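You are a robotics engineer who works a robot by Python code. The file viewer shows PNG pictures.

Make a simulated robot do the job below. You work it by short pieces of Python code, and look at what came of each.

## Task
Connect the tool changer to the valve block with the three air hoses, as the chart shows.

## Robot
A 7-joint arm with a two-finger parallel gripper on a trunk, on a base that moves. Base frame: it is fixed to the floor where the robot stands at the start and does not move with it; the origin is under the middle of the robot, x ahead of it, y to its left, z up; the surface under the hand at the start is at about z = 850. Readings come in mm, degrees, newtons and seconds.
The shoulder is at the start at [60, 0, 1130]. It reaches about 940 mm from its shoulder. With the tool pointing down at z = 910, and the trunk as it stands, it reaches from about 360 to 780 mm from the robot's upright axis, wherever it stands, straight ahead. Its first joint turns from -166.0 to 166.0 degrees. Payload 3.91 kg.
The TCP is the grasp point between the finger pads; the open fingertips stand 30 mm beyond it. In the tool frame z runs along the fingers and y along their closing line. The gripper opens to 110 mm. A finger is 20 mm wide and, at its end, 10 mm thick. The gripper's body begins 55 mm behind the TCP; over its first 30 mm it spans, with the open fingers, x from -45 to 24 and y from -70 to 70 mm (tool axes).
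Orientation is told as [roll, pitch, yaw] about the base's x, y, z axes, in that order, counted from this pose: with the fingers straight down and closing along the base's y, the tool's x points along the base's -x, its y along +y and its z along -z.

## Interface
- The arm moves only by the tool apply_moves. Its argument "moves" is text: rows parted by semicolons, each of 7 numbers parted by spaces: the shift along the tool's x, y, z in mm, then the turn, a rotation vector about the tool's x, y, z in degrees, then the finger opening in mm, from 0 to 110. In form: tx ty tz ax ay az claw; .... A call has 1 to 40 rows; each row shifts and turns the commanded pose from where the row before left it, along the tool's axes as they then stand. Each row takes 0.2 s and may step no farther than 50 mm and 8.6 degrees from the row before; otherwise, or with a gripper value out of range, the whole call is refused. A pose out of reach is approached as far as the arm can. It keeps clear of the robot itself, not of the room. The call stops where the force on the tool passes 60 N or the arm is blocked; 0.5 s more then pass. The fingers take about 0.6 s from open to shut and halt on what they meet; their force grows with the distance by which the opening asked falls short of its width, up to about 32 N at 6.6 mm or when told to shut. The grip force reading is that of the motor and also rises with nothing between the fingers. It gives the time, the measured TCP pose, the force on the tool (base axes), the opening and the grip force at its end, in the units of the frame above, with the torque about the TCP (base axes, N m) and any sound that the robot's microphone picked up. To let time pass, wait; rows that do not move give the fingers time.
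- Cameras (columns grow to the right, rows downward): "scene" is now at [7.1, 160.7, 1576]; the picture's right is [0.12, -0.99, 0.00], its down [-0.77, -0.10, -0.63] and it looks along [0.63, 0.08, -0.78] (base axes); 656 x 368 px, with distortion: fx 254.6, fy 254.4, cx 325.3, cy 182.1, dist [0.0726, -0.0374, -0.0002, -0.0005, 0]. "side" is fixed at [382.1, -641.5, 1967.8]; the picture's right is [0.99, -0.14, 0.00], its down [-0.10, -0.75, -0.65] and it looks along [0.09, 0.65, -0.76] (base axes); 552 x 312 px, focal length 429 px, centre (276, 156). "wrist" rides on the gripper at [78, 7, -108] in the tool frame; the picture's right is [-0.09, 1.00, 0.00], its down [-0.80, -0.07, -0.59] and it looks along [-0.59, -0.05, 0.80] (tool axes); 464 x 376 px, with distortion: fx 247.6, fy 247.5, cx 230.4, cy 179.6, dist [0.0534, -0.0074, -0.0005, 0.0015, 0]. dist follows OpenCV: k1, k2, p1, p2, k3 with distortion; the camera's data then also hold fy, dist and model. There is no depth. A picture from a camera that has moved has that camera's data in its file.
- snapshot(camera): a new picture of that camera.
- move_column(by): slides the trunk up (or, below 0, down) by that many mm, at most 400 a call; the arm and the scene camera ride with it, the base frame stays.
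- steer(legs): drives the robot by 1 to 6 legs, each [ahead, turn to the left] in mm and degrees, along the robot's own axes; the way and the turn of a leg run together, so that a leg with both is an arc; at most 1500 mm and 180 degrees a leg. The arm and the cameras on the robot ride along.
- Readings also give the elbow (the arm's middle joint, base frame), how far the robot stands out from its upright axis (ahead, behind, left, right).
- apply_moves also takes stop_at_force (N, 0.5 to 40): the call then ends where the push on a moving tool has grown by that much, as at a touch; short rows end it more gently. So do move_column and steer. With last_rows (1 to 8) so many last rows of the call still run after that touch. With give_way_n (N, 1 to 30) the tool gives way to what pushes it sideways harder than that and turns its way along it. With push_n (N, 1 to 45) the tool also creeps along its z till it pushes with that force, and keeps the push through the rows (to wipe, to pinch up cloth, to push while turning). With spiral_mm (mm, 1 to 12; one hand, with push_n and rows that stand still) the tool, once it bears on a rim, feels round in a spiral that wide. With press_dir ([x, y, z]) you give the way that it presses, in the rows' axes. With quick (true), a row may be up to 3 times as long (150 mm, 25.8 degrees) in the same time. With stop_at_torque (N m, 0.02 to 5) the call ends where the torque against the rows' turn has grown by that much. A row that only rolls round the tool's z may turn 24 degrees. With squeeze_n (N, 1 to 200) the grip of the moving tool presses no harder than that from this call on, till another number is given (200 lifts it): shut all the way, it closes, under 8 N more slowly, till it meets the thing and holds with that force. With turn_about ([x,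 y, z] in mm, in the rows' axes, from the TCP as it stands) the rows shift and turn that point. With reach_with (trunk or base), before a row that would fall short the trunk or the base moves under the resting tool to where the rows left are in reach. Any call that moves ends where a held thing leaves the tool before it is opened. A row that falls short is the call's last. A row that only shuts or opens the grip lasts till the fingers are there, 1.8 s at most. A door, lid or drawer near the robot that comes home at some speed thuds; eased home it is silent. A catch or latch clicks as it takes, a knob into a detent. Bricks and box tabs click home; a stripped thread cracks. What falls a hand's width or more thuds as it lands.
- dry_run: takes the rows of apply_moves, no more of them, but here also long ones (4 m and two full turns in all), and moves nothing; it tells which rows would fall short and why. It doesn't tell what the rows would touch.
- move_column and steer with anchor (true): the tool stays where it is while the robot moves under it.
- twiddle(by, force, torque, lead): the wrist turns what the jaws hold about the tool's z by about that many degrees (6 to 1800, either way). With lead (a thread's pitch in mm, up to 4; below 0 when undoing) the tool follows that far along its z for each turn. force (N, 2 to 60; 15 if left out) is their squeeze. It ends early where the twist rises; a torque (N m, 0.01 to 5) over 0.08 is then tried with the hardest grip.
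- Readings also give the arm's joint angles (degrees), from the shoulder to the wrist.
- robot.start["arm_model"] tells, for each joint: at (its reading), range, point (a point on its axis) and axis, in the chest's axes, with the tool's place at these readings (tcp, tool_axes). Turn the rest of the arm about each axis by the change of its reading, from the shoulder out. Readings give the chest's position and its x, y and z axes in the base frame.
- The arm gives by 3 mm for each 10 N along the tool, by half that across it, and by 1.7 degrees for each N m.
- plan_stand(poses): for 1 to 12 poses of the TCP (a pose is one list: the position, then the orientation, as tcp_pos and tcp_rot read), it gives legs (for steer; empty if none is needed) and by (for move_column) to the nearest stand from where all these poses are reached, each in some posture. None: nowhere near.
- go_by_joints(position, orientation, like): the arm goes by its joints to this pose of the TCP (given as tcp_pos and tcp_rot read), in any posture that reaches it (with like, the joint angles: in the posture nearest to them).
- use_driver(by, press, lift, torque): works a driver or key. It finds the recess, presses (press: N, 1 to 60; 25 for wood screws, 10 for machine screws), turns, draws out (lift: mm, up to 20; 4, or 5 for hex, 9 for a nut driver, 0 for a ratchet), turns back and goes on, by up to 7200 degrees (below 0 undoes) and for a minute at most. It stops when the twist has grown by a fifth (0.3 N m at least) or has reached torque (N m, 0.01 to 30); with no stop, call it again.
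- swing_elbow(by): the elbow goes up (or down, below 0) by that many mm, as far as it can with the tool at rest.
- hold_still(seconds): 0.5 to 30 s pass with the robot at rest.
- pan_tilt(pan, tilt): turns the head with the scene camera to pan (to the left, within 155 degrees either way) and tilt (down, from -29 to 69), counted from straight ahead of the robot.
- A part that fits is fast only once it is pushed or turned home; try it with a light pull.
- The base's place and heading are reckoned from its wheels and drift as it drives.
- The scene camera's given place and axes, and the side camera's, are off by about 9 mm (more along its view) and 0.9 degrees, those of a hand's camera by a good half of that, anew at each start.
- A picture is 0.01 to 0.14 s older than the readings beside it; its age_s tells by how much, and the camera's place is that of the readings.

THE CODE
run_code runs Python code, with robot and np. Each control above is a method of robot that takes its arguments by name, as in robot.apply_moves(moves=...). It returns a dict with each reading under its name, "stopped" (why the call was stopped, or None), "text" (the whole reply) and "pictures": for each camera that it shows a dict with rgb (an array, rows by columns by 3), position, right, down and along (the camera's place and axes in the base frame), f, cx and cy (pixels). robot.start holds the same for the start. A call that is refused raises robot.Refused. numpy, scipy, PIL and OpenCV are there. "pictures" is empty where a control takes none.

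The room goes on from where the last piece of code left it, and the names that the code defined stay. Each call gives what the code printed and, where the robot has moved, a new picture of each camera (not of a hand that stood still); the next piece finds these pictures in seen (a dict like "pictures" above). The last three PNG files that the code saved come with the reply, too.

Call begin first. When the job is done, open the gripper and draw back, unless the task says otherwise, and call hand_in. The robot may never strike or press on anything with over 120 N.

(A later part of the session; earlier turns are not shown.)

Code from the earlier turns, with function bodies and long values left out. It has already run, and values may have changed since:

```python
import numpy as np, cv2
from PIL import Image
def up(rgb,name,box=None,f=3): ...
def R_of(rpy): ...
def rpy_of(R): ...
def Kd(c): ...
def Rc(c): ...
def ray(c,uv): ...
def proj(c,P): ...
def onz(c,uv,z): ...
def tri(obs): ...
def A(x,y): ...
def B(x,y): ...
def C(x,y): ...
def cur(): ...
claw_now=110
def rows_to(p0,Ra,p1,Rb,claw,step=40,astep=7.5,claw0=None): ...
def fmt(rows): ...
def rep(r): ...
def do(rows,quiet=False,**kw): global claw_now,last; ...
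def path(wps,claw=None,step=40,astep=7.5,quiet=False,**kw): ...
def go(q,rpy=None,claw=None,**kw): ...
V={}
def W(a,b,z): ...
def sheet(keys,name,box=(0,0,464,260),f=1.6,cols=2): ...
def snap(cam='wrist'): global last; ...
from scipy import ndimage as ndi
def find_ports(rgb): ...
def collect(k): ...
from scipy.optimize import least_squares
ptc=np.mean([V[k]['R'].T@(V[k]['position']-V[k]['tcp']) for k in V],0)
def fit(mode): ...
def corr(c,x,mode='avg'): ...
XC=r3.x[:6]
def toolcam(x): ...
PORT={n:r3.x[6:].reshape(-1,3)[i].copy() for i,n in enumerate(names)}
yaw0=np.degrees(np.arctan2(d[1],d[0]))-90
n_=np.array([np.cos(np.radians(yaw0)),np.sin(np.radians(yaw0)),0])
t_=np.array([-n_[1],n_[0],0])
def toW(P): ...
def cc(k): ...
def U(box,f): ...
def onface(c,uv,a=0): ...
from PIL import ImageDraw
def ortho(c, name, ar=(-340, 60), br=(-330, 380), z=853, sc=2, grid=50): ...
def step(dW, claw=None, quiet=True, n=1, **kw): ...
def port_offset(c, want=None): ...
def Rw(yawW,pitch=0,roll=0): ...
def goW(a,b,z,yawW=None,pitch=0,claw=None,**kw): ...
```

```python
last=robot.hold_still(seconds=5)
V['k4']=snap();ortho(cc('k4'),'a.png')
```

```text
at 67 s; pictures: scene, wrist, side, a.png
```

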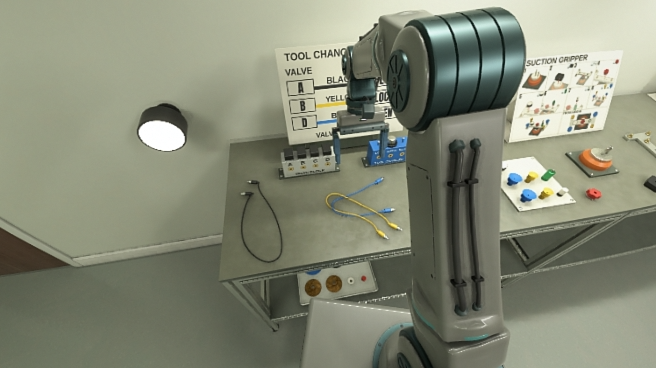

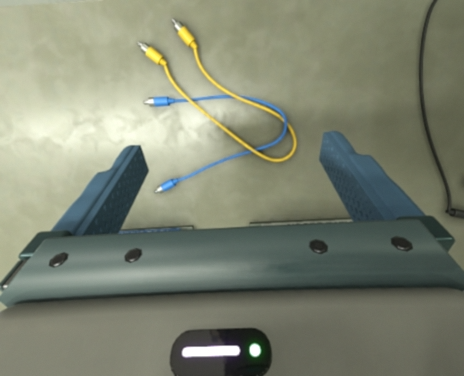

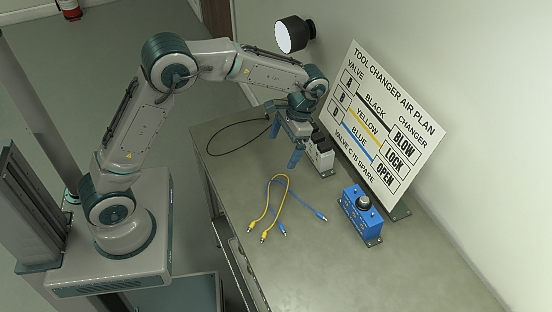

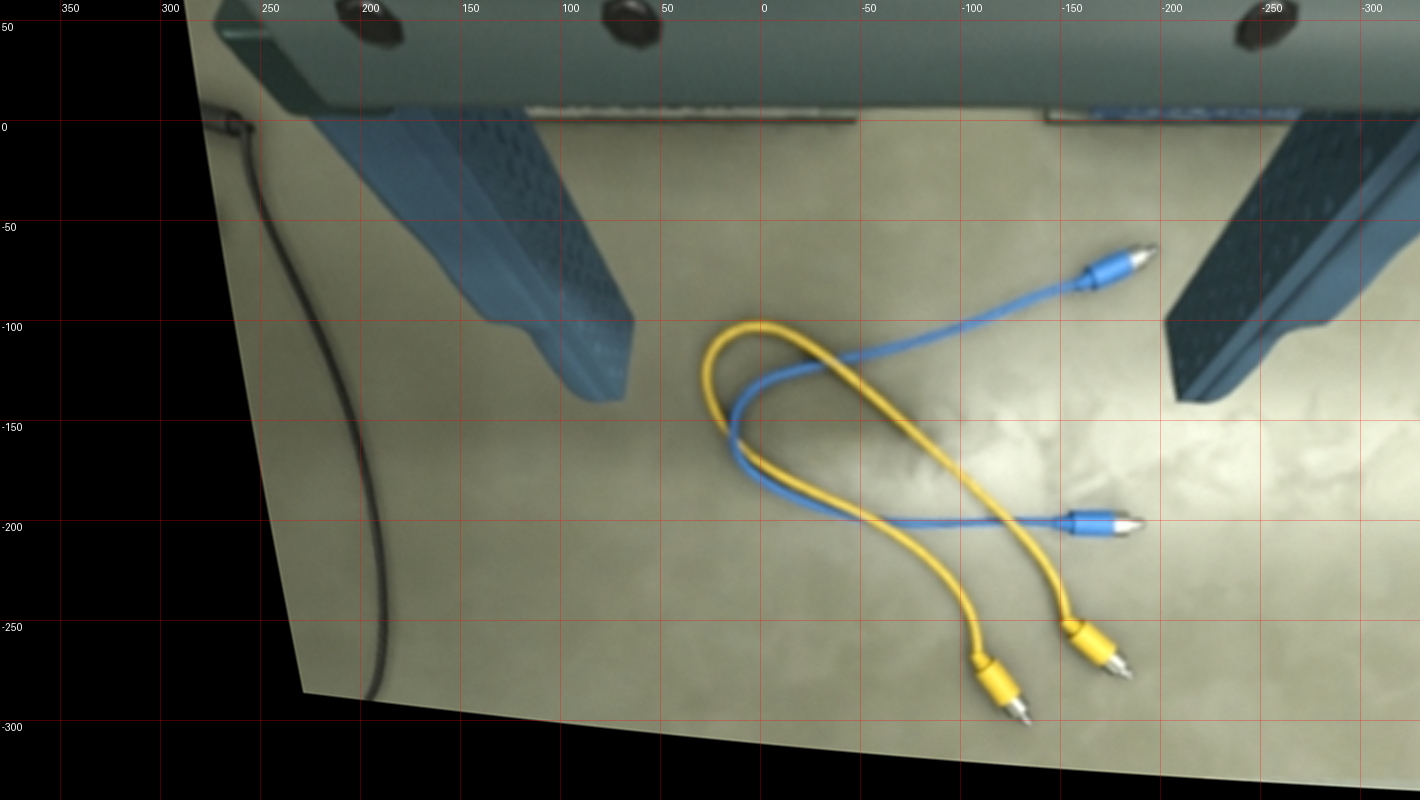

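```python
def color_mask(rgb,col):
    hsv=cv2.cvtColor(rgb,cv2.COLOR_RGB2HSV).astype(int)
    if col=='blue': return (hsv[...,0]>98)&(hsv[...,0]<115)&(hsv[...,1]>120)&(hsv[...,2]>140)
    if col=='yellow': return (hsv[...,0]>18)&(hsv[...,0]<32)&(hsv[...,1]>120)&(hsv[...,2]>140)
def blobs(c,col,z=856.5,k=5):
    m=ndi.binary_opening(color_mask(c['rgb'],col),np.ones((k,k)))
    lab,n=ndi.label(m)
    return [toW(onz(cc(c),ndi.center_of_mass(lab==i+1)[::-1],z))[:2] for i in range(n)]
for i in range(16):
    last=robot.hold_still(seconds=0.8);c=snap();print(last['time'],blobs(c,'blue'))
V['k4']=c;ortho(cc('k4'),'a.png')
```

```text
70.0 [array([-201.3 , -164.13]), array([ -34.3 , -149.49])]
70.9 [array([-201.3 , -163.57]), array([ -24.78, -140.59])]
71.9 [array([-202.7 , -163.53]), array([ -22.78, -139.05])]
72.8 [array([-202.77, -163.73]), array([ -22.9 , -139.14])]
73.6 [array([-202.92, -164.76]), array([ -22.9 , -139.14])]
74.4 [array([-202.78, -164.4 ]), array([ -22.78, -139.28])]
75.2 [array([-202.71, -163.84]), array([ -23.34, -138.91])]
76.0 [array([-202.85, -164.19]), array([ -22.72, -138.98])]
76.8 [array([-202.76, -163.88]), array([ -22.72, -139.22])]
77.6 [array([-202.82, -163.57]), array([ -22.82, -139.1 ])]
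78.4 [array([-202.75, -163.78]), array([ -22.8 , -139.26])]
79.2 [array([-202.83, -164.48]), array([ -23.34, -138.91])]
80.0 [array([-202.82, -164.16]), array([ -22.84, -139.1 ])]
80.8 [array([-202.69, -163.53]), array([ -22.72, -138.98])]
81.6 [array([-202.69, -163.53]), array([ -23.33, -138.68])]
82.4 [array([-202.72, -163.81]), array([ -22.72, -139.22])]
at 82 s; pictures: scene, wrist, side, a.png
```

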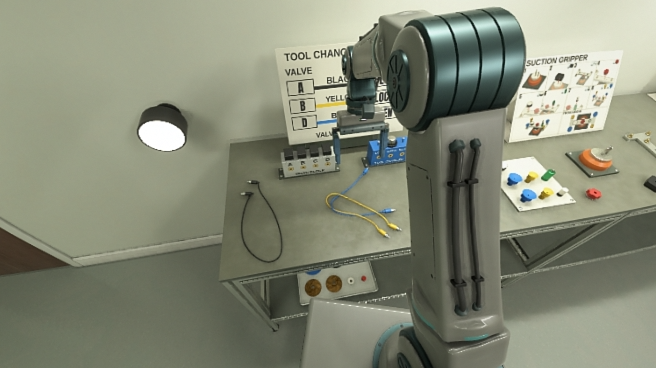

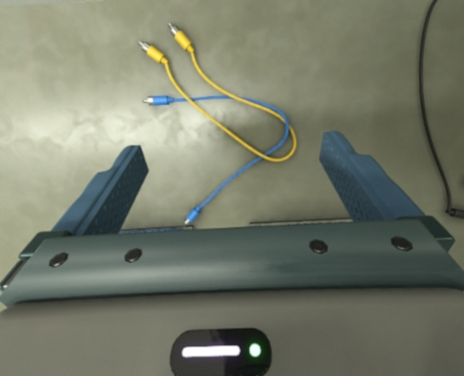

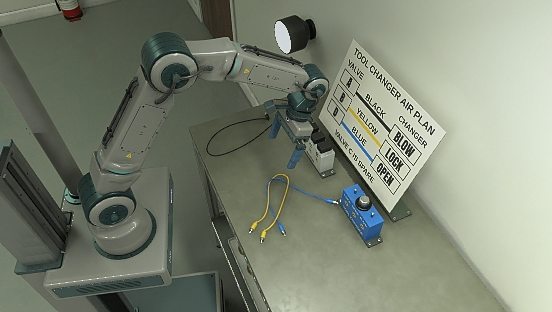

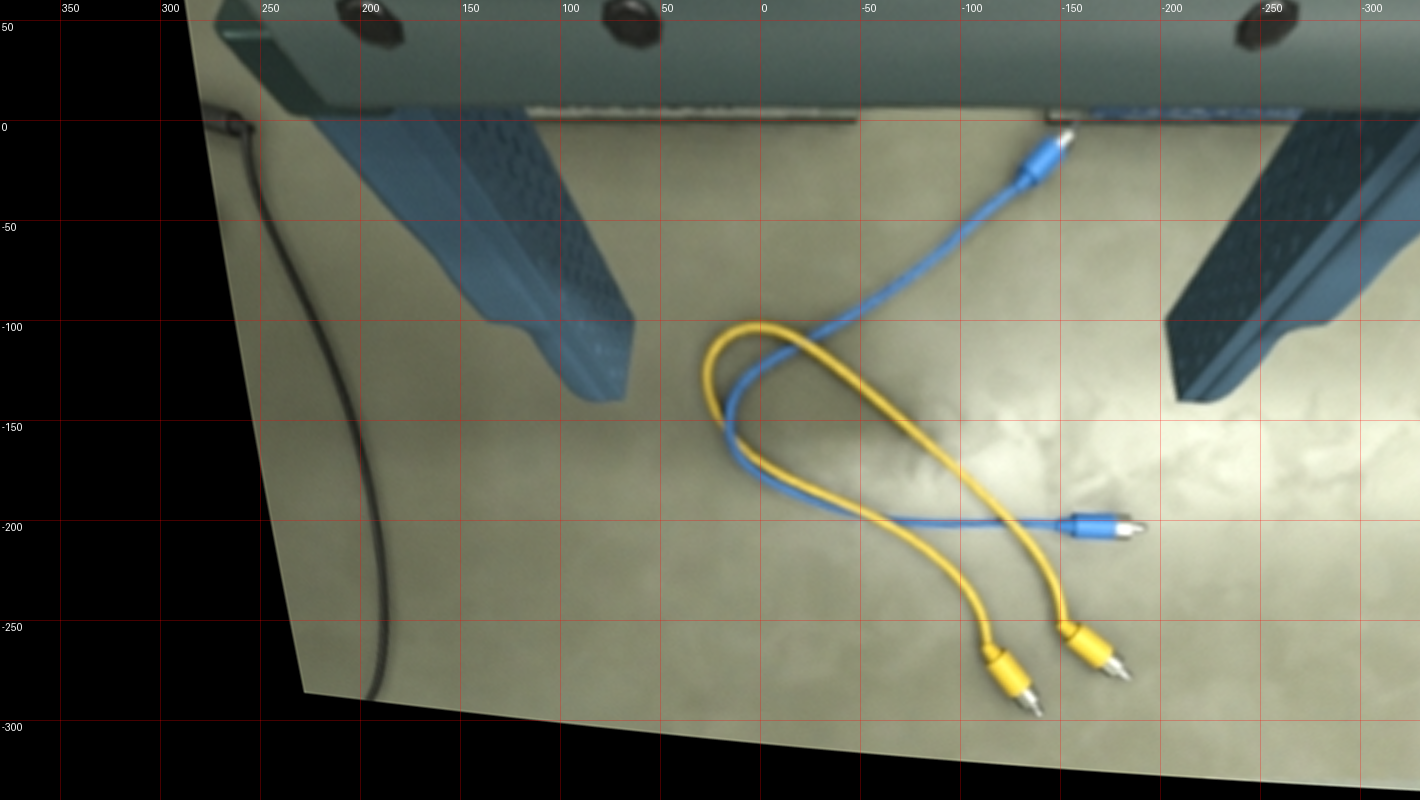

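```python
def circ(Pc,u,r,n=24):
    e1=np.cross(u,[0,0,1.]);e1/=np.linalg.norm(e1);e2=np.cross(u,e1);th=np.linspace(0,2*np.pi,n,endpoint=False)
    return Pc+r*(np.cos(th)[:,None]*e1+np.sin(th)[:,None]*e2)
SEG={'body':(-10,6.6,10,6.6),'collar':(10,6,18.5,6),'pin':(18.5,2.5,28.5,2.2),'relief':(-18,3,-10,4)}
def hull(c,Pc,u,seg):
    s0,r0,s1,r1=SEG[seg]
    q=proj(c,np.vstack([circ(Pc+s0*u,u,r0),circ(Pc+s1*u,u,r1)])).astype(np.float32)
    return cv2.convexHull(q)[:,0,:]
def udir(h,el=0): 
    h=np.radians(h);el=np.radians(el);return np.cos(el)*(np.cos(h)*n_+np.sin(h)*t_)+np.array([0,0,np.sin(el)])
def soft(rgb,col):
    f=rgb.astype(float);s=f.sum(2)+30
    if col=='yellow': v=((f[...,0]+f[...,1])/2-f[...,2])/s; return np.clip((v-0.07)/0.16,0,1)
    if col=='blue': v=(f[...,2]-f[...,0])/s; return np.clip((v+0.02)/0.27,0,1)
    if col=='black': v=f.mean(2); bg=np.median(v[40:130]); return np.clip((bg*0.72-v)/(bg*0.25),0,1)
def overlay(c,items,name,ctr,half=45,f=10,pts=()):
    x0,y0=int(ctr[0]-half),int(ctr[1]-half)
    im=Image.fromarray(c['rgb']).crop((x0,y0,x0+2*half,y0+2*half)).resize((2*half*f,2*half*f),Image.BICUBIC)
    raw=im.copy();D=ImageDraw.Draw(im)
    T=lambda p:((p[0]-x0+.5)*f-.5,(p[1]-y0+.5)*f-.5)
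    for Pc,u in items:
        for sg in SEG:
            h=hull(c,Pc,u,sg);D.line([T(p) for p in h]+[T(h[0])],fill=(255,0,0),width=1)
    for p in pts:
        x,y=T(p);D.line([(x-8,y),(x+8,y)],fill=(0,255,0));D.line([(x,y-8),(x,y+8)],fill=(0,255,0))
    S=Image.new('RGB',(im.width*2,im.height));S.paste(raw,(0,0));S.paste(im,(im.width,0));S.save(name)
    return x0,y0
from scipy.optimize import minimize
def fit_plug(c,col,a,b,h,z=856.6,name='a.png'):
    c=cc(c);M=soft(c['rgb'],col);f=4
    ctr=proj(c,W(a,b,z))[0];x0,y0=int(ctr[0])-45,int(ctr[1])-45
    Mp=np.pad(M,200)[y0+200:y0+290,x0+200:x0+290];Mb=cv2.resize(Mp,None,fx=f,fy=f,interpolation=cv2.INTER_LINEAR)
    wt=Mb*2-1
    def cost(x):
        im=np.zeros(Mb.shape,np.uint8)
        for sg in ('body','relief'):
            hh=hull(c,W(x[0],x[1],z),udir(x[2]),sg)
            cv2.fillConvexPoly(im,np.round((((hh-[x0,y0])+.5)*f-.5)*16).astype(np.int32),255,cv2.LINE_AA,4)
        return -(im/255.*wt).sum()
    best=min(((cost([a+i,b+j,h+k]),a+i,b+j,h+k) for i in range(-12,13,4) for j in range(-12,13,4) for k in (-15,0,15)))
    x=np.array(best[1:],float)
    r=minimize(cost,x,method='Nelder-Mead',options=dict(initial_simplex=[x,x+[2,0,0],x+[0,2,0],x+[0,0,8]],xatol=.05,fatol=.5))
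    x=r.x
    if name: overlay(c,[(W(x[0],x[1],z),udir(x[2]))],name,proj(c,W(x[0],x[1],z))[0],half=40,f=8)
    print('plug',x,'score',round(-r.fun/16))
    return x
x=fit_plug(V['k4'],'yellow',-263,-166,-130,name='b.png')
go(W(x[0],x[1],960),Rw(-60),claw=34)
goW(x[0],x[1],915,x[2],claw=34)
c=snap();x=fit_plug(c,'yellow',*x)
```

```text
plug [-261.01 -161.88 -130.31] score 192
t 84.7 pos [427.8, 3.0, 956.2] rot [0.0, 0.0, -43.2] F [0.7, -0.2, -0.5] T [-0.03, -0.01, -0.02] w 75.6 gf 0.1 stop None J [-17.8, 24.8, -19.7, 131.7, 19.0, 26.1, 25.8]
   > joints allow a turn about the tool's z of: [190.0, -280.0]
t 87.2 pos [428.3, 3.8, 915.0] rot [-0.3, 0.1, -113.4] F [0.3, 0.5, -0.2] T [-0.03, -0.04, -0.02] w 37.9 gf 0.0 stop None J [-26.9, 33.9, -30.3, 131.7, 43.4, 24.5, 73.7]
   > joints allow a turn about the tool's z of: [120.0, -350.0]
  W [-260.69 -160.63  915.  ]
plug [-259.71 -162.72 -131.13] score 626
at 87 s; pictures: scene, wrist, side, b.png, a.png
```

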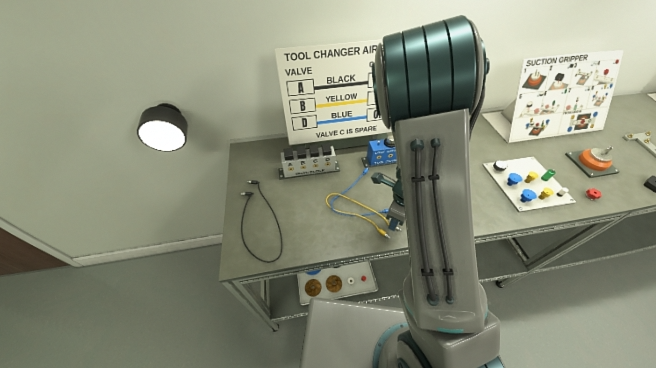

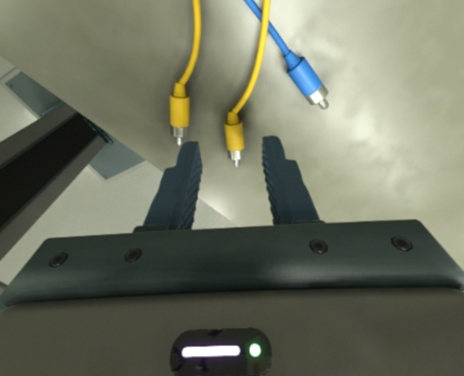

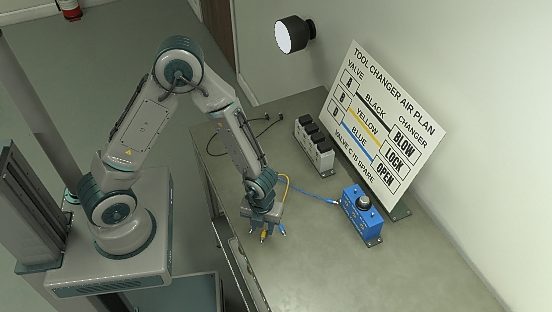

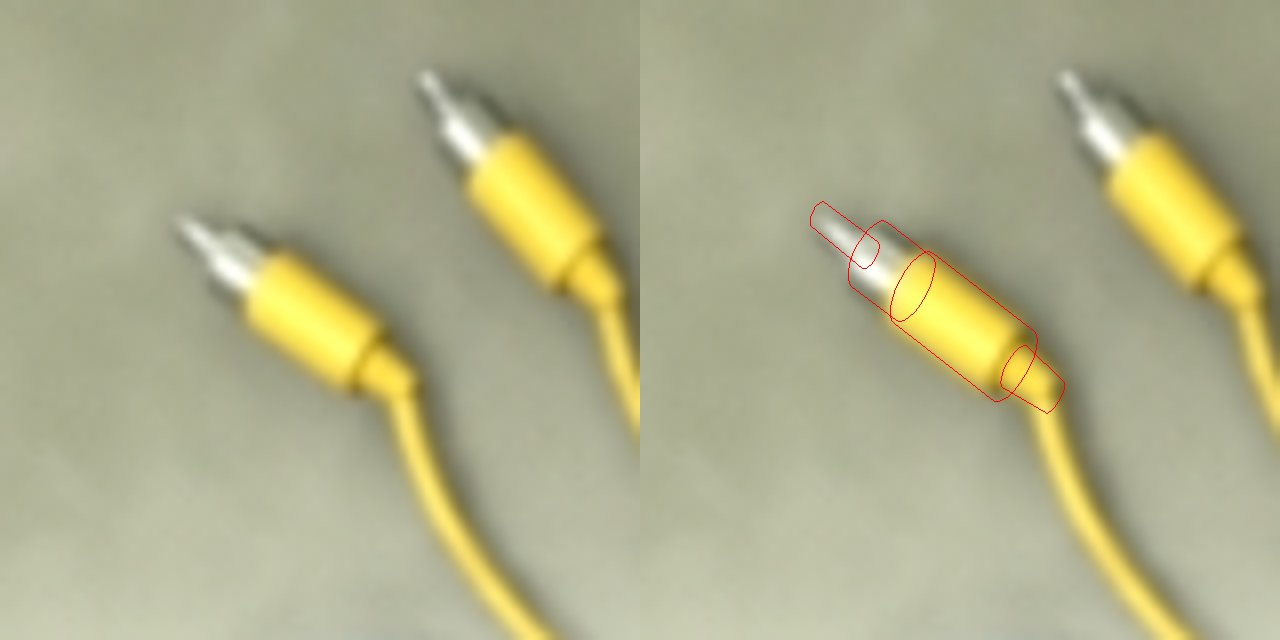

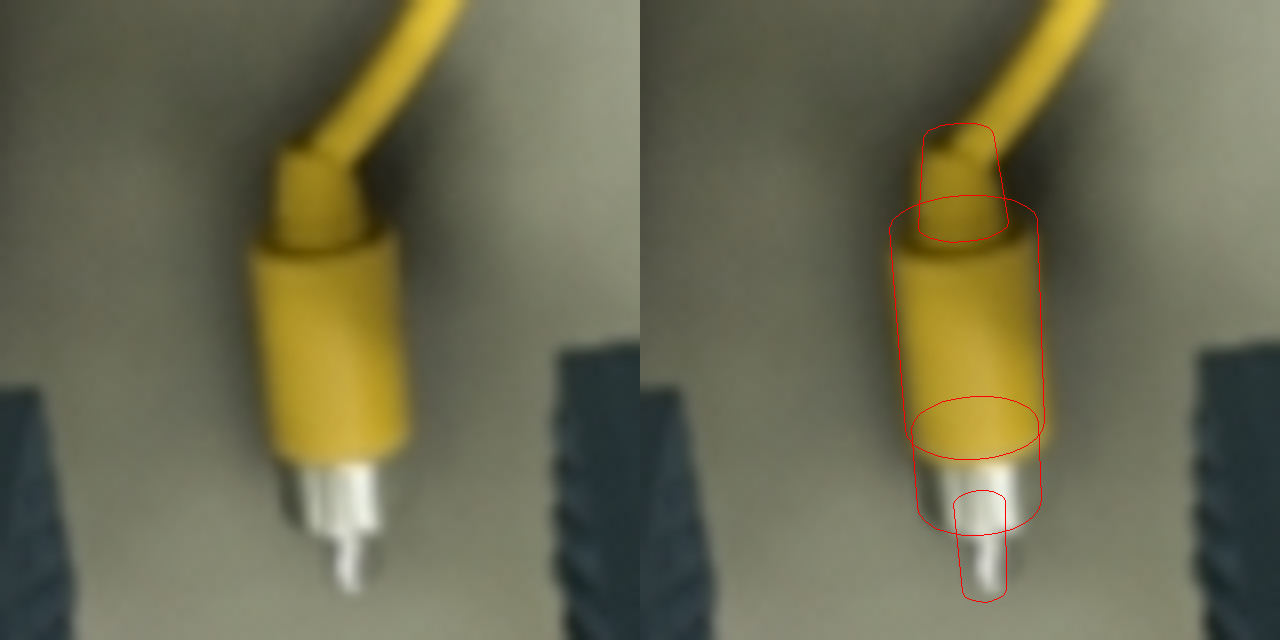

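```python
def tcp_est(c):
    return (c['tcp']+2*(c['position']-c['R']@ptc))/3
def plug_in_tool(c,x,z=856.6):
    p=(c['tcp']+(c['position']-c['R']@ptc))/2
    return c['R'].T@(W(x[0],x[1],z)-p)
def yawW(): return (last['tcp_rot'][2]-yaw0+180)%360-180
def align(c,x,dz=0,claw=None,ofs=0):
    d=plug_in_tool(c,x);dy=(x[2]-yawW()+180)%360-180
    print('plug in tool',d,'dyaw',round(dy,1))
    n=max(1,int(np.ceil(abs(dy)/7)),int(np.ceil(np.hypot(np.hypot(d[0],d[1]),dz)/20)))
    p,R=cur();q=p+R@np.array([d[0]+ofs,d[1],0])+[0,0,dz]
    return do(rows_to(p,R,q,Rw(x[2]),claw_now if claw is None else claw,step=20),quiet=True)
do([[0,0,0,0,0,0,30]],quiet=True,squeeze_n=200)
c=snap();x=fit_plug(c,'yellow',*x,name=None)
align(c,x,dz=892-tcp_est(c)[2])
c=snap();x=fit_plug(c,'yellow',*x,name='a.png');print(toW(tcp_est(c)))
align(c,x,dz=883-tcp_est(c)[2])
c=snap();x=fit_plug(c,'yellow',*x,name='b.png');print(toW(tcp_est(c)),plug_in_tool(c,x),last['ft_force'])
```

```text
plug [-259.82 -162.82 -130.75] score 619
plug in tool [-1.35  2.41 58.28] dyaw -0.6
plug [-258.24 -162.15 -130.66] score 768
[-258.85 -163.88  891.01]
plug in tool [ 1.64 -0.34 34.59] dyaw 0.0
plug [-257.75 -162.06 -132.02] score 798
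[-257.58 -161.75  883.94] [ 0.06 -0.1  27.23] [-0.8, -0.1, 0.0]
at 89 s; pictures: scene, wrist, side, a.png, b.png
```

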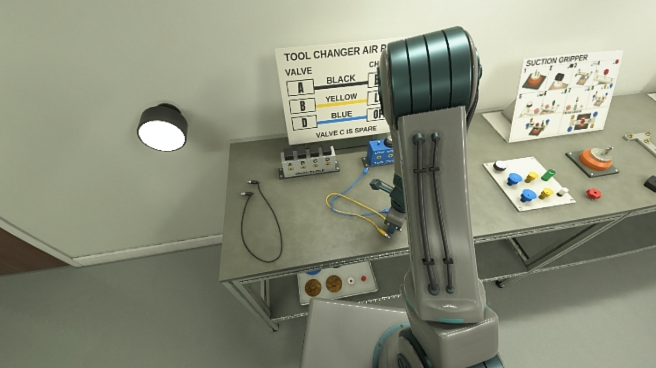

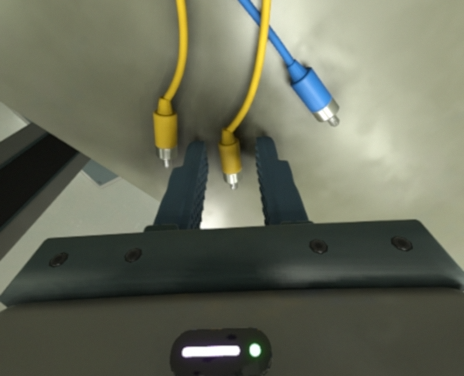

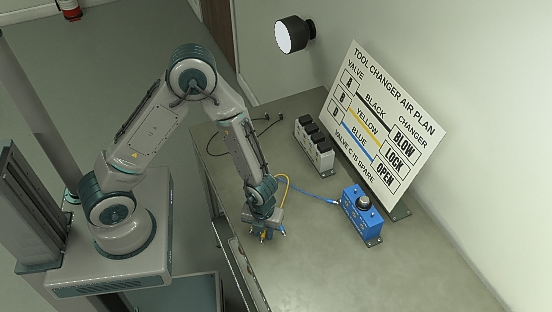

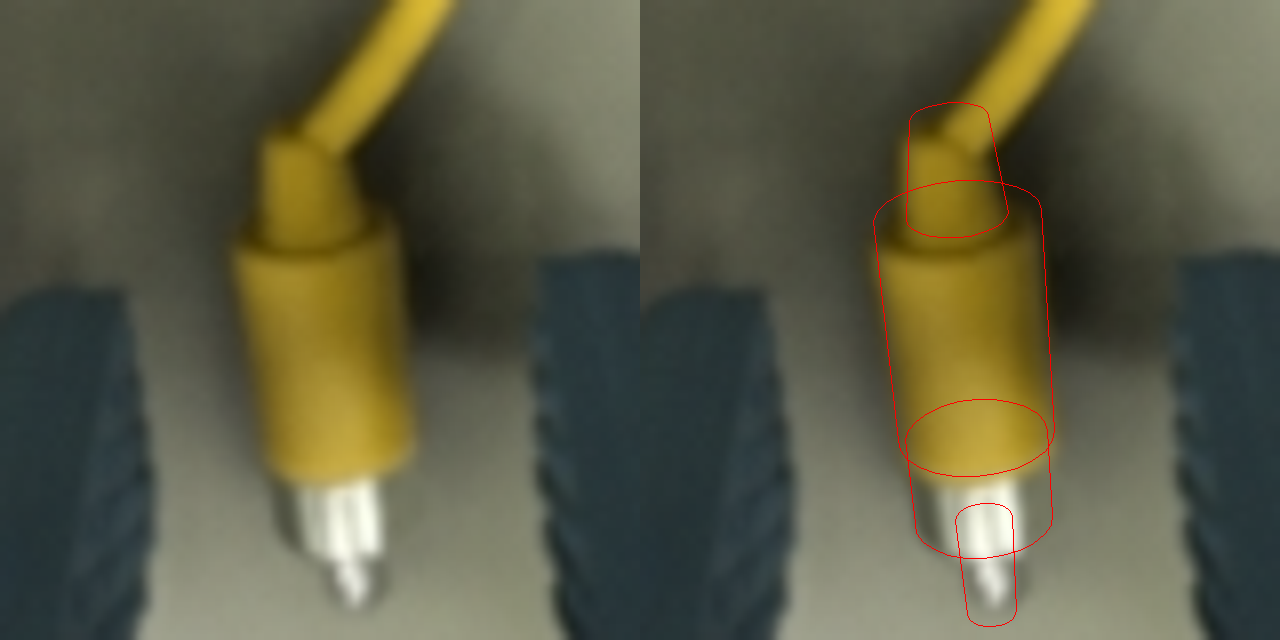

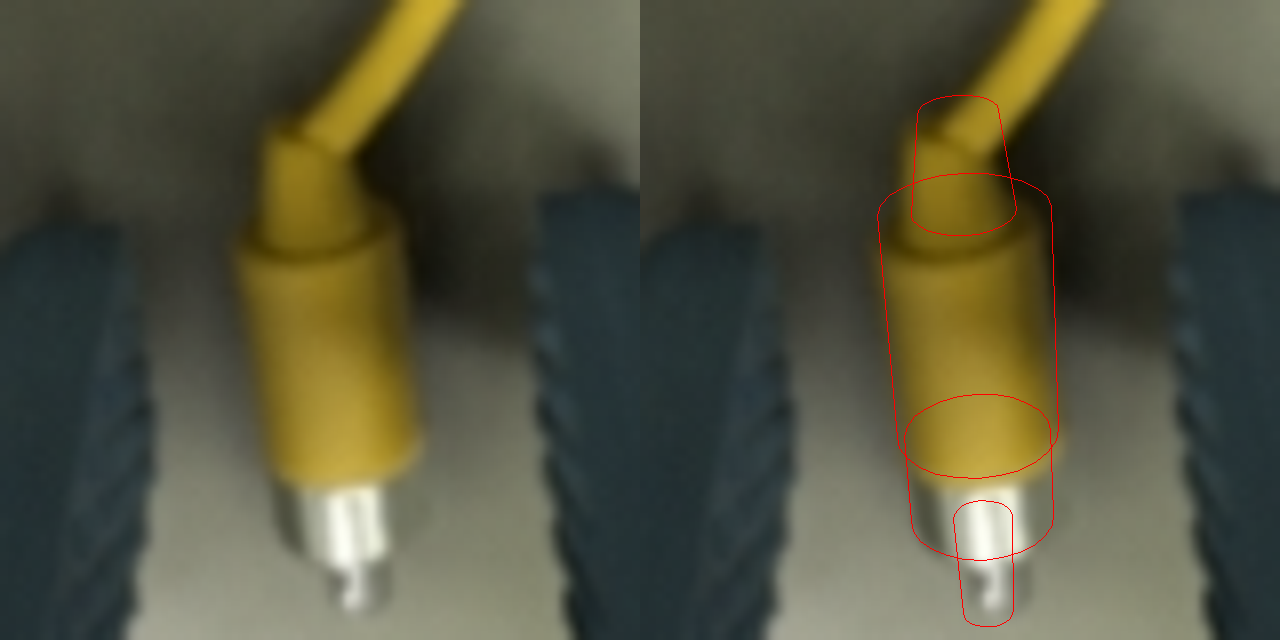

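```python
def touch_and_grip():
    r=step((0,0,-8),n=10,stop_at_force=2.5)
    step((0,0,0.8))
    c=snap();print('z',toW(tcp_est(c)))
    do([[0,0,0,0,0,0,18]],quiet=True)
    do([[0,0,0,0,0,0,0]],quiet=True,squeeze_n=15)
    r=do([[0,0,0,0,0,0,0],[0,0,0,0,0,0,0]],squeeze_n=200)
    return c
c0=touch_and_grip()
c1=snap()
step((0,0,30),n=3,quiet=False)
c=snap()
TC=toolcam(XC)
def inhand(c,name,p=(-1,0,24.2),u=(-1,0,0),pts=(),half=40):
    d=dict(TC);d['rgb']=c['rgb']
    u=np.array(u,float);u/=np.linalg.norm(u)
    return overlay(d,[(np.array(p,float),u)],name,(230,170),half=half,f=8,pts=pts)
inhand(c1,'a.png');inhand(c,'b.png')
```

```text
t 91.2 pos [431.7, 3.8, 879.5] rot [0.5, -0.1, -113.9] F [-0.8, 0.8, 1.1] T [-0.03, 0.02, 0.0] w 30.1 gf 0.0 stop stopped in row 8: the force on the tool changed by as much as was asked; the commanded pose now lies on the row's line, as far along as the tool got J [-21.6, 38.3, -23.8, 131.0, 48.9, 19.0, 69.2]
   > joints allow a turn about the tool's z of: [120.0, -350.0]
   > stopped in row 8: the force on the tool changed by as much as was asked; the commanded pose now lies on the row's line, as far along as the tool got
z [-257.29 -161.38  881.34]
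t 94.2 pos [430.1, 3.8, 881.4] rot [0.5, -0.2, -113.9] F [0.7, 0.4, 0.3] T [-0.05, -0.01, -0.02] w 11.7 gf 31.9 stop None J [-21.7, 38.2, -24.0, 131.1, 48.8, 19.0, 69.3]
   > mean force: [-0.1, -0.42, -0.37]
   > joints allow a turn about the tool's z of: [120.0, -350.0]
t 95.2 pos [428.1, 4.0, 910.9] rot [0.5, -0.1, -114.0] F [0.1, 0.4, -0.2] T [0.0, 0.02, 0.0] w 11.7 gf 31.9 stop None J [-26.8, 34.2, -29.9, 131.9, 44.2, 23.2, 73.7]
   > joints allow a turn about the tool's z of: [120.0, -350.0]
at 95 s; pictures: scene, wrist, side, a.png, b.png
```

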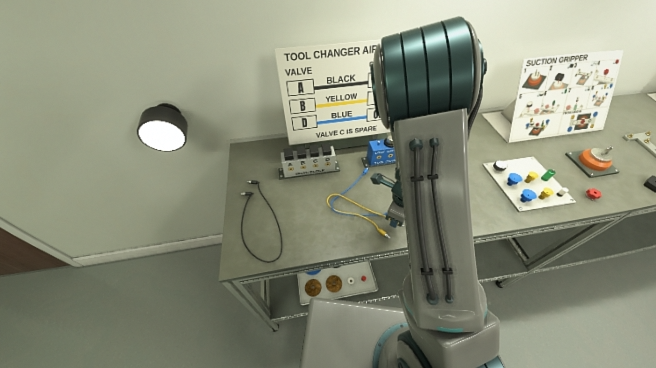

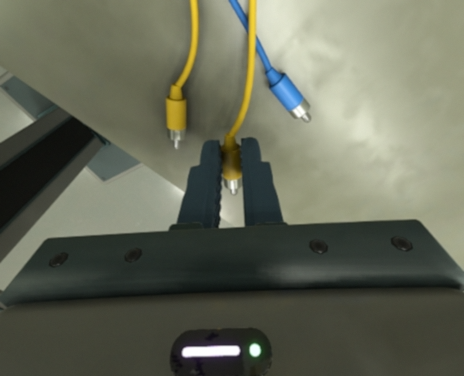

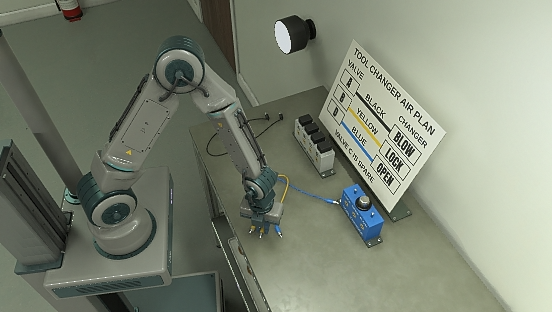

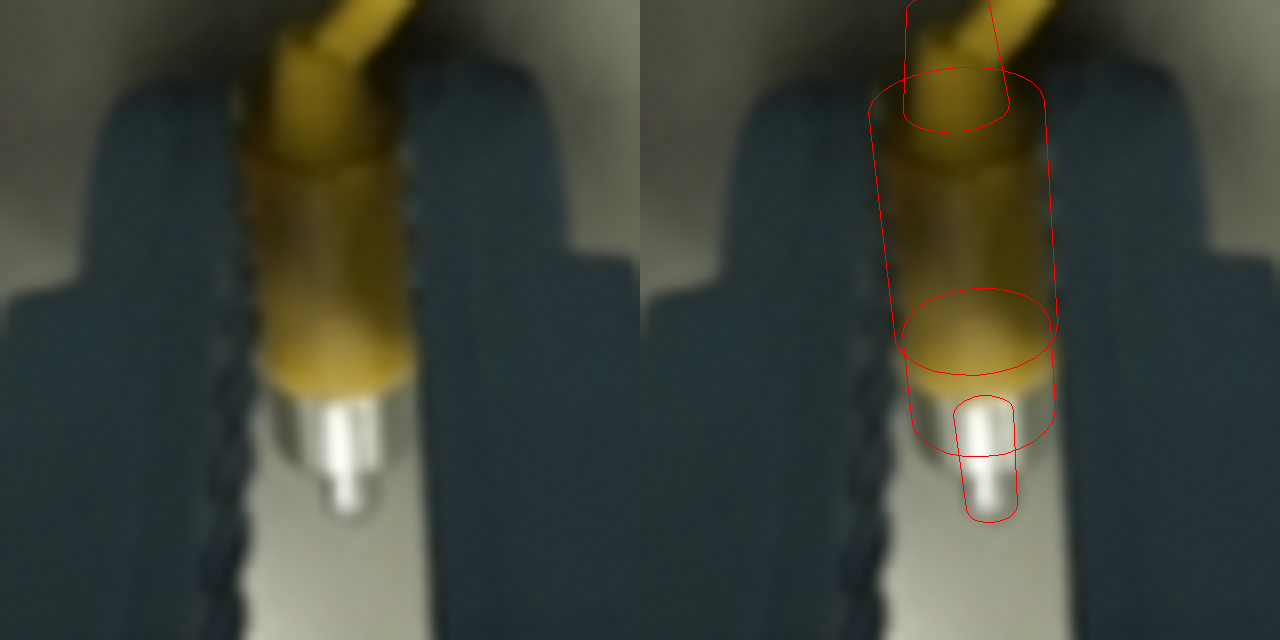

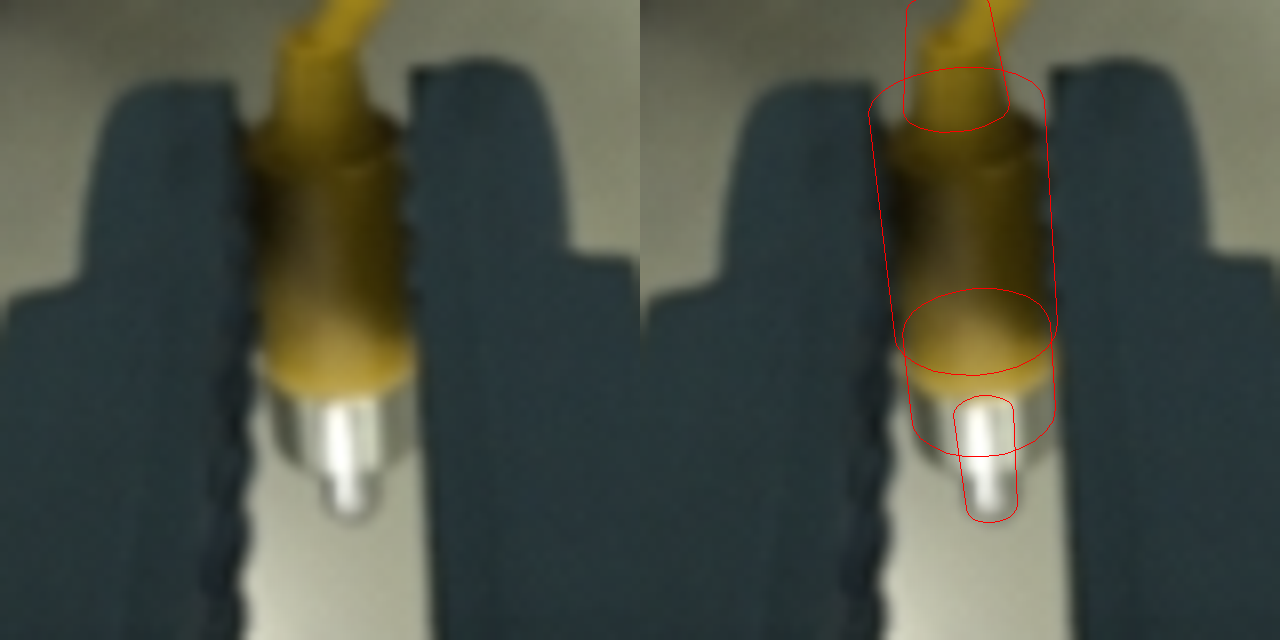

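```python
SEG={'body':(-9.7,6.5,9.7,6.5),'collar':(9.7,6,17.8,6),'pin':(17.8,2.5,26,2.3),'relief':(-17,2.8,-9.7,4)}
r=path([(W(-240,-140,980),Rw(-120)),(W(-170,-70,1020),Rw(-70)),(W(-130,30,1030),Rw(-10))],step=15,astep=6)
s1=robot.snapshot(camera='side')['pictures']['side']['rgb']
r=path([(W(-150,140,980),Rw(10)),(W(-110,100,935),Rw(0))],step=15,astep=6)
s2=robot.snapshot(camera='side')['pictures']['side']['rgb']
up(s1,'a.png',(180,80,400,260),4);up(s2,'b.png',(180,80,400,260),4)
c=snap();inhand(c,'c.png',p=(-3.5,0,24.5))
```

```text
t 100.8 pos [500.9, 222.9, 1029.3] rot [0.1, 0.2, 6.9] F [0.7, 0.2, -0.4] T [-0.01, 0.01, -0.01] w 11.7 gf 32.3 stop None J [-35.3, 28.8, -11.1, 104.9, 7.6, 47.2, 13.4]
   > joints allow a turn about the tool's z of: [200.0, -240.0]
t 104.1 pos [496.7, 297.5, 936.5] rot [0.0, -0.2, 16.9] F [-0.1, -0.5, 0.1] T [0.02, -0.02, 0.0] w 11.7 gf 31.8 stop None J [-39.9, 41.6, -7.5, 100.0, 7.9, 38.8, 11.2]
   > joints allow a turn about the tool's z of: [200.0, -240.0]
at 104 s; pictures: scene, wrist, side, a.png, b.png, c.png
```

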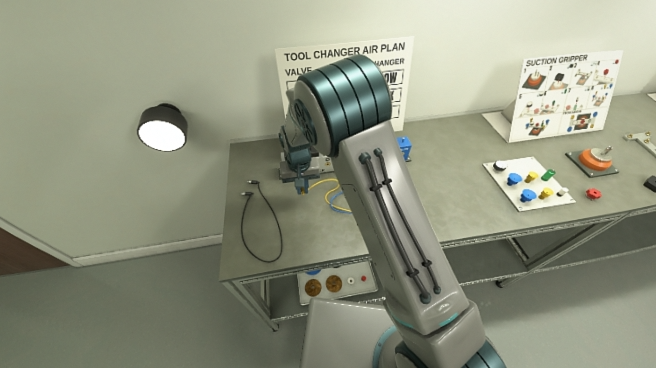

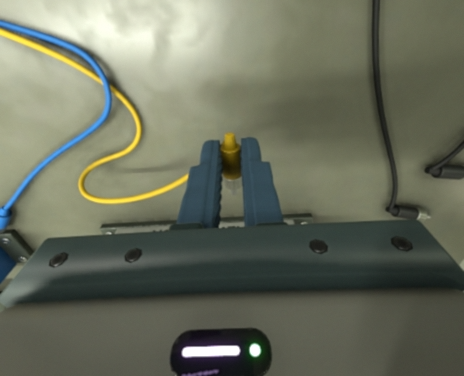

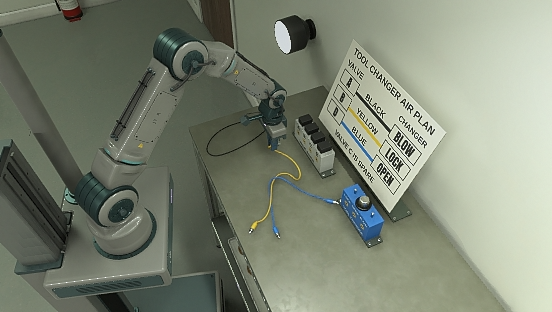

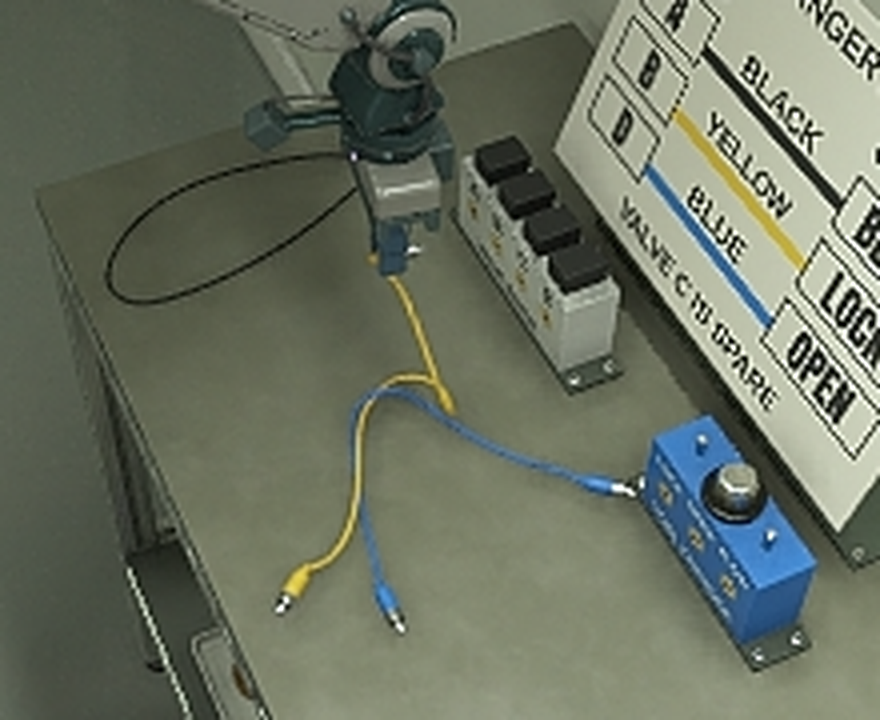

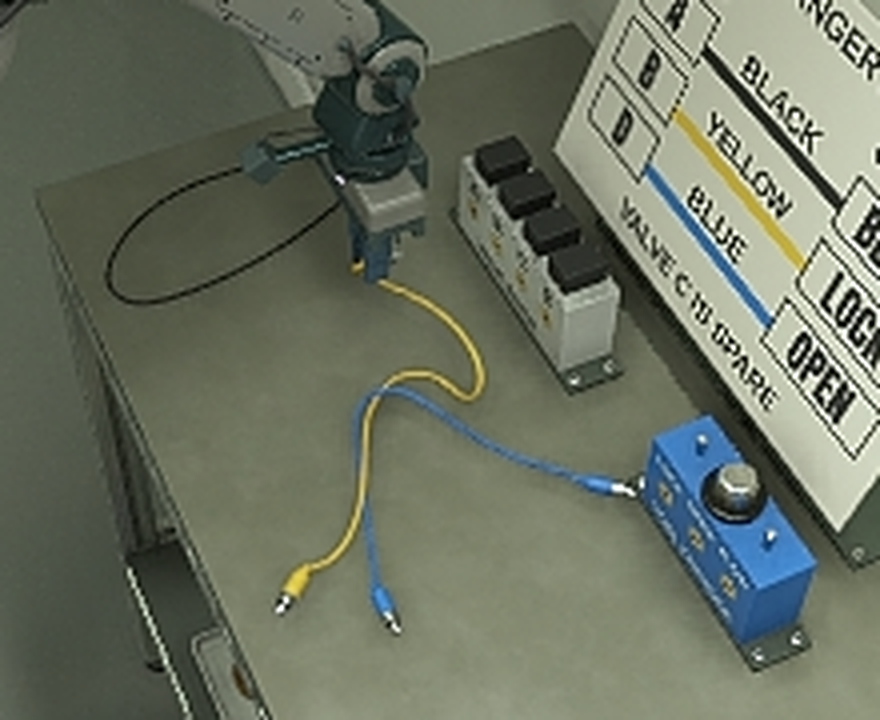

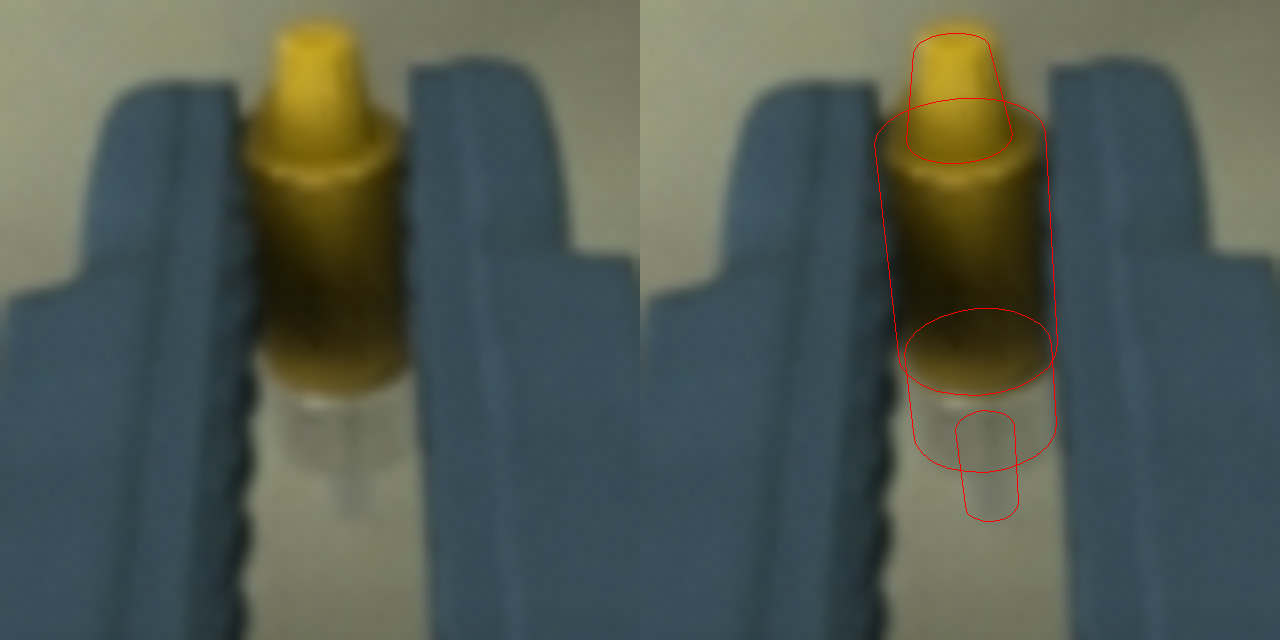

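```python
TIP=np.array([-30.5,0,24.5])
def locate(c,verbose=True):
    # tool pose from the ports seen in the picture
    c2=cc(c);obs=[]
    for h,rc,ar in find_ports(c['rgb']):
        ds={n:np.linalg.norm(proj(c2,P)[0]-h) for n,P in PORT.items()};n=min(ds,key=ds.get)
        if ds[n]<10 and np.linalg.norm(np.array(h)-rc)<1.5: obs.append((n,np.array(h)))
    def res(x): return np.concatenate([(proj(c2,PORT[n]-(x[0]*n_+x[1]*t_+[0,0,x[2]]))[0]-h)/0.25 for n,h in obs]+[x/0.9])
    r=least_squares(res,np.zeros(3));x=r.x
    camp=c2['position']+x[0]*n_+x[1]*t_+[0,0,x[2]]
    Rt=Rc(c2)@Rc(TC).T
    p=camp-Rt@TC['position']
    tip=toW(p+Rt@TIP)
    if verbose: print('ports',[o[0] for o in obs],'shift',x,'res',np.round(r.fun[:-3]*.25,2),'tip',tip,'rot',rpy_of(Rt)-[0,0,yaw0])
    c3=dict(c2);c3['position']=camp
    return tip,c3,Rt
def servo(port,g,tol=0.45,it=6,name='a.png',dz=0,db=0):
    T=toW(PORT[port])+[-g,db,dz]
    for i in range(it):
        c=snap();tip,c3,Rt=locate(c);e=T-tip
        if (abs(e[1])<tol and abs(e[2])<tol and abs(e[0])<1.5) or i==it-1: break
        step(e*(1 if np.linalg.norm(e)>2 else 0.9),n=2)
    print('err',e)
    if name: inhand(c,name,p=TIP+[27,0,0],pts=[proj(c3,PORT[port])[0]])
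    return c
goW(-30.5-25,88,925,0,step=10)
c=servo('B',12)
```

```text
t 105.8 pos [552.6, 300.8, 924.7] rot [-0.1, -0.2, 17.0] F [0.7, 0.0, 0.1] T [0.01, -0.03, -0.02] w 11.7 gf 32.0 stop None J [-36.2, 48.1, -7.1, 88.5, 7.6, 43.7, 8.8]
   > joints allow a turn about the tool's z of: [200.0, -230.0]
  W [-55.94  87.83 924.7 ]
ports ['A', 'D'] shift [-0.16  0.05 -0.22] res [-0.   -0.03  0.    0.01] tip [-26.03  87.9  899.99] rot [-0.   -0.14  0.26]
ports ['A', 'D'] shift [-0.21  0.38 -0.15] res [ 0.01 -0.05  0.01  0.03] tip [-12.44  87.59 900.02] rot [-0.02 -0.2   0.24]
err [0.3  0.44 0.36]
at 107 s; pictures: scene, wrist, side, a.png
```

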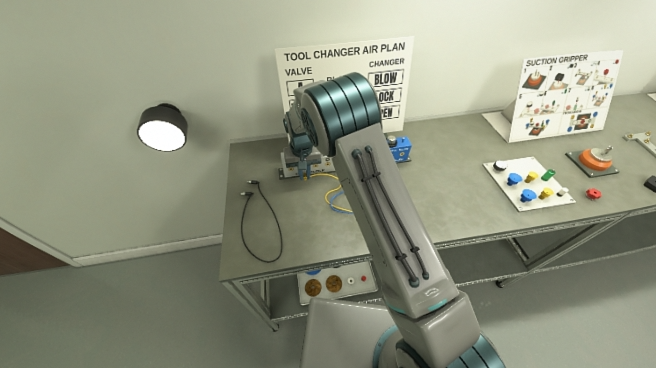

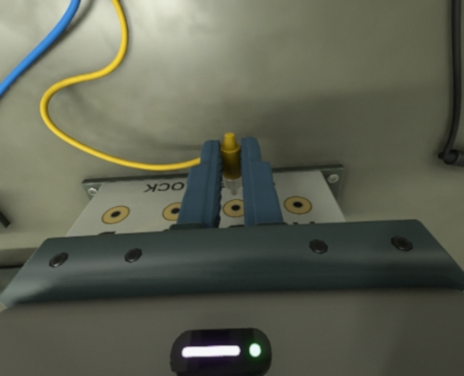

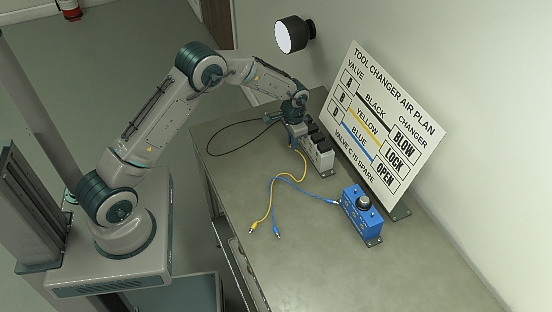

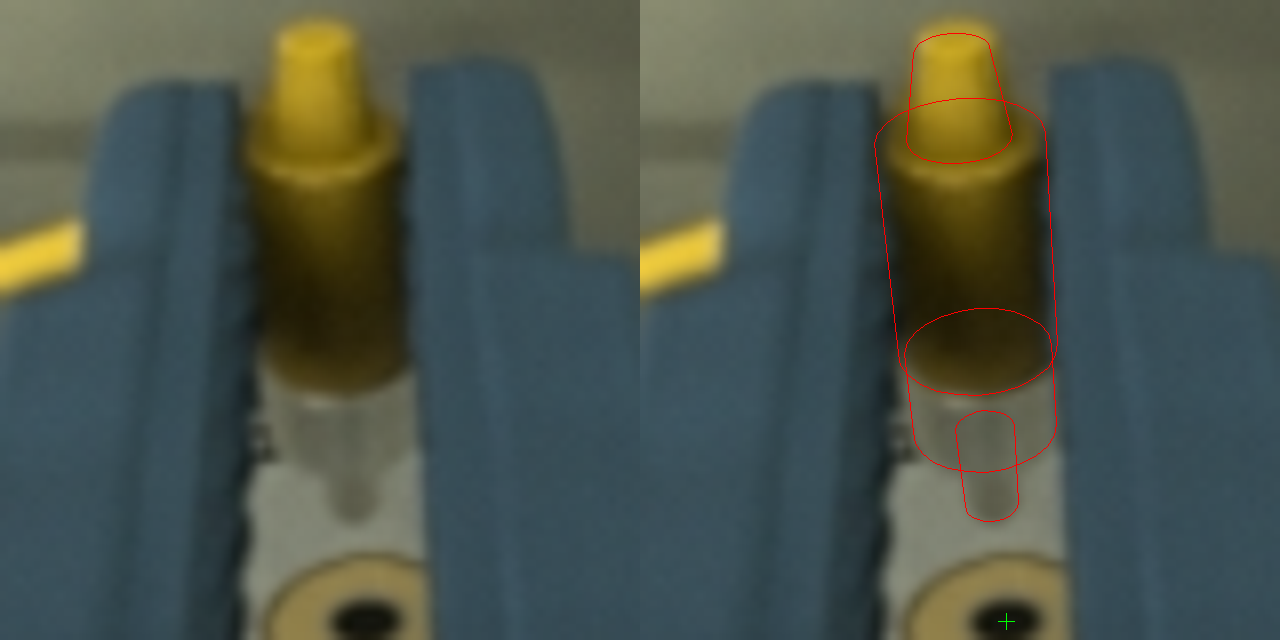

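```python
c=servo('B',3,name='a.png')
r=step((10,0,0),n=10,quiet=False,stop_at_force=6)
c=snap();tip,c3,Rt=locate(c);inhand(c,'b.png',p=TIP+[27,0,0],pts=[proj(c3,PORT['B'])[0]])
```

```text
ports ['A', 'D'] shift [-0.21  0.39 -0.15] res [ 0.01 -0.05  0.01  0.03] tip [-12.44  87.59 900.03] rot [-0.02 -0.2   0.24]
ports ['A', 'C', 'D'] shift [-0.12  1.06 -0.12] res [ 0.04  0.02  0.01  0.02  0.01 -0.04] tip [ -3.37  89.1  900.82] rot [-0.1  -0.15  0.21]
ports ['A', 'D'] shift [-0.55  0.71 -0.02] res [ 0.04 -0.09 -0.01  0.06] tip [ -2.29  87.92 900.4 ] rot [ 0.01 -0.2   0.2 ]
err [-0.86  0.11 -0.01]
t 110.3 pos [580.2, 308.9, 923.4] rot [-0.1, 0.0, 17.0] F [0.0, 0.1, 1.4] T [0.02, -0.04, -0.03] w 11.7 gf 32.0 stop stopped in row 8: the force on the tool changed by as much as was asked; the commanded pose now lies on the row's line, as far along as the tool got J [-35.1, 51.6, -7.1, 81.0, 7.4, 47.8, 8.8]
   > joints allow a turn about the tool's z of: [190.0, -220.0]
   > stopped in row 8: the force on the tool changed by as much as was asked; the commanded pose now lies on the row's line, as far along as the tool got
ports ['A', 'C', 'D'] shift [-0.59  0.33  0.07] res [ 0.02 -0.03  0.05  0.   -0.06  0.01] tip [  3.37  87.79 899.77] rot [-0.08 -0.01  0.17]
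at 110 s; pictures: scene, wrist, side, a.png, b.png
```

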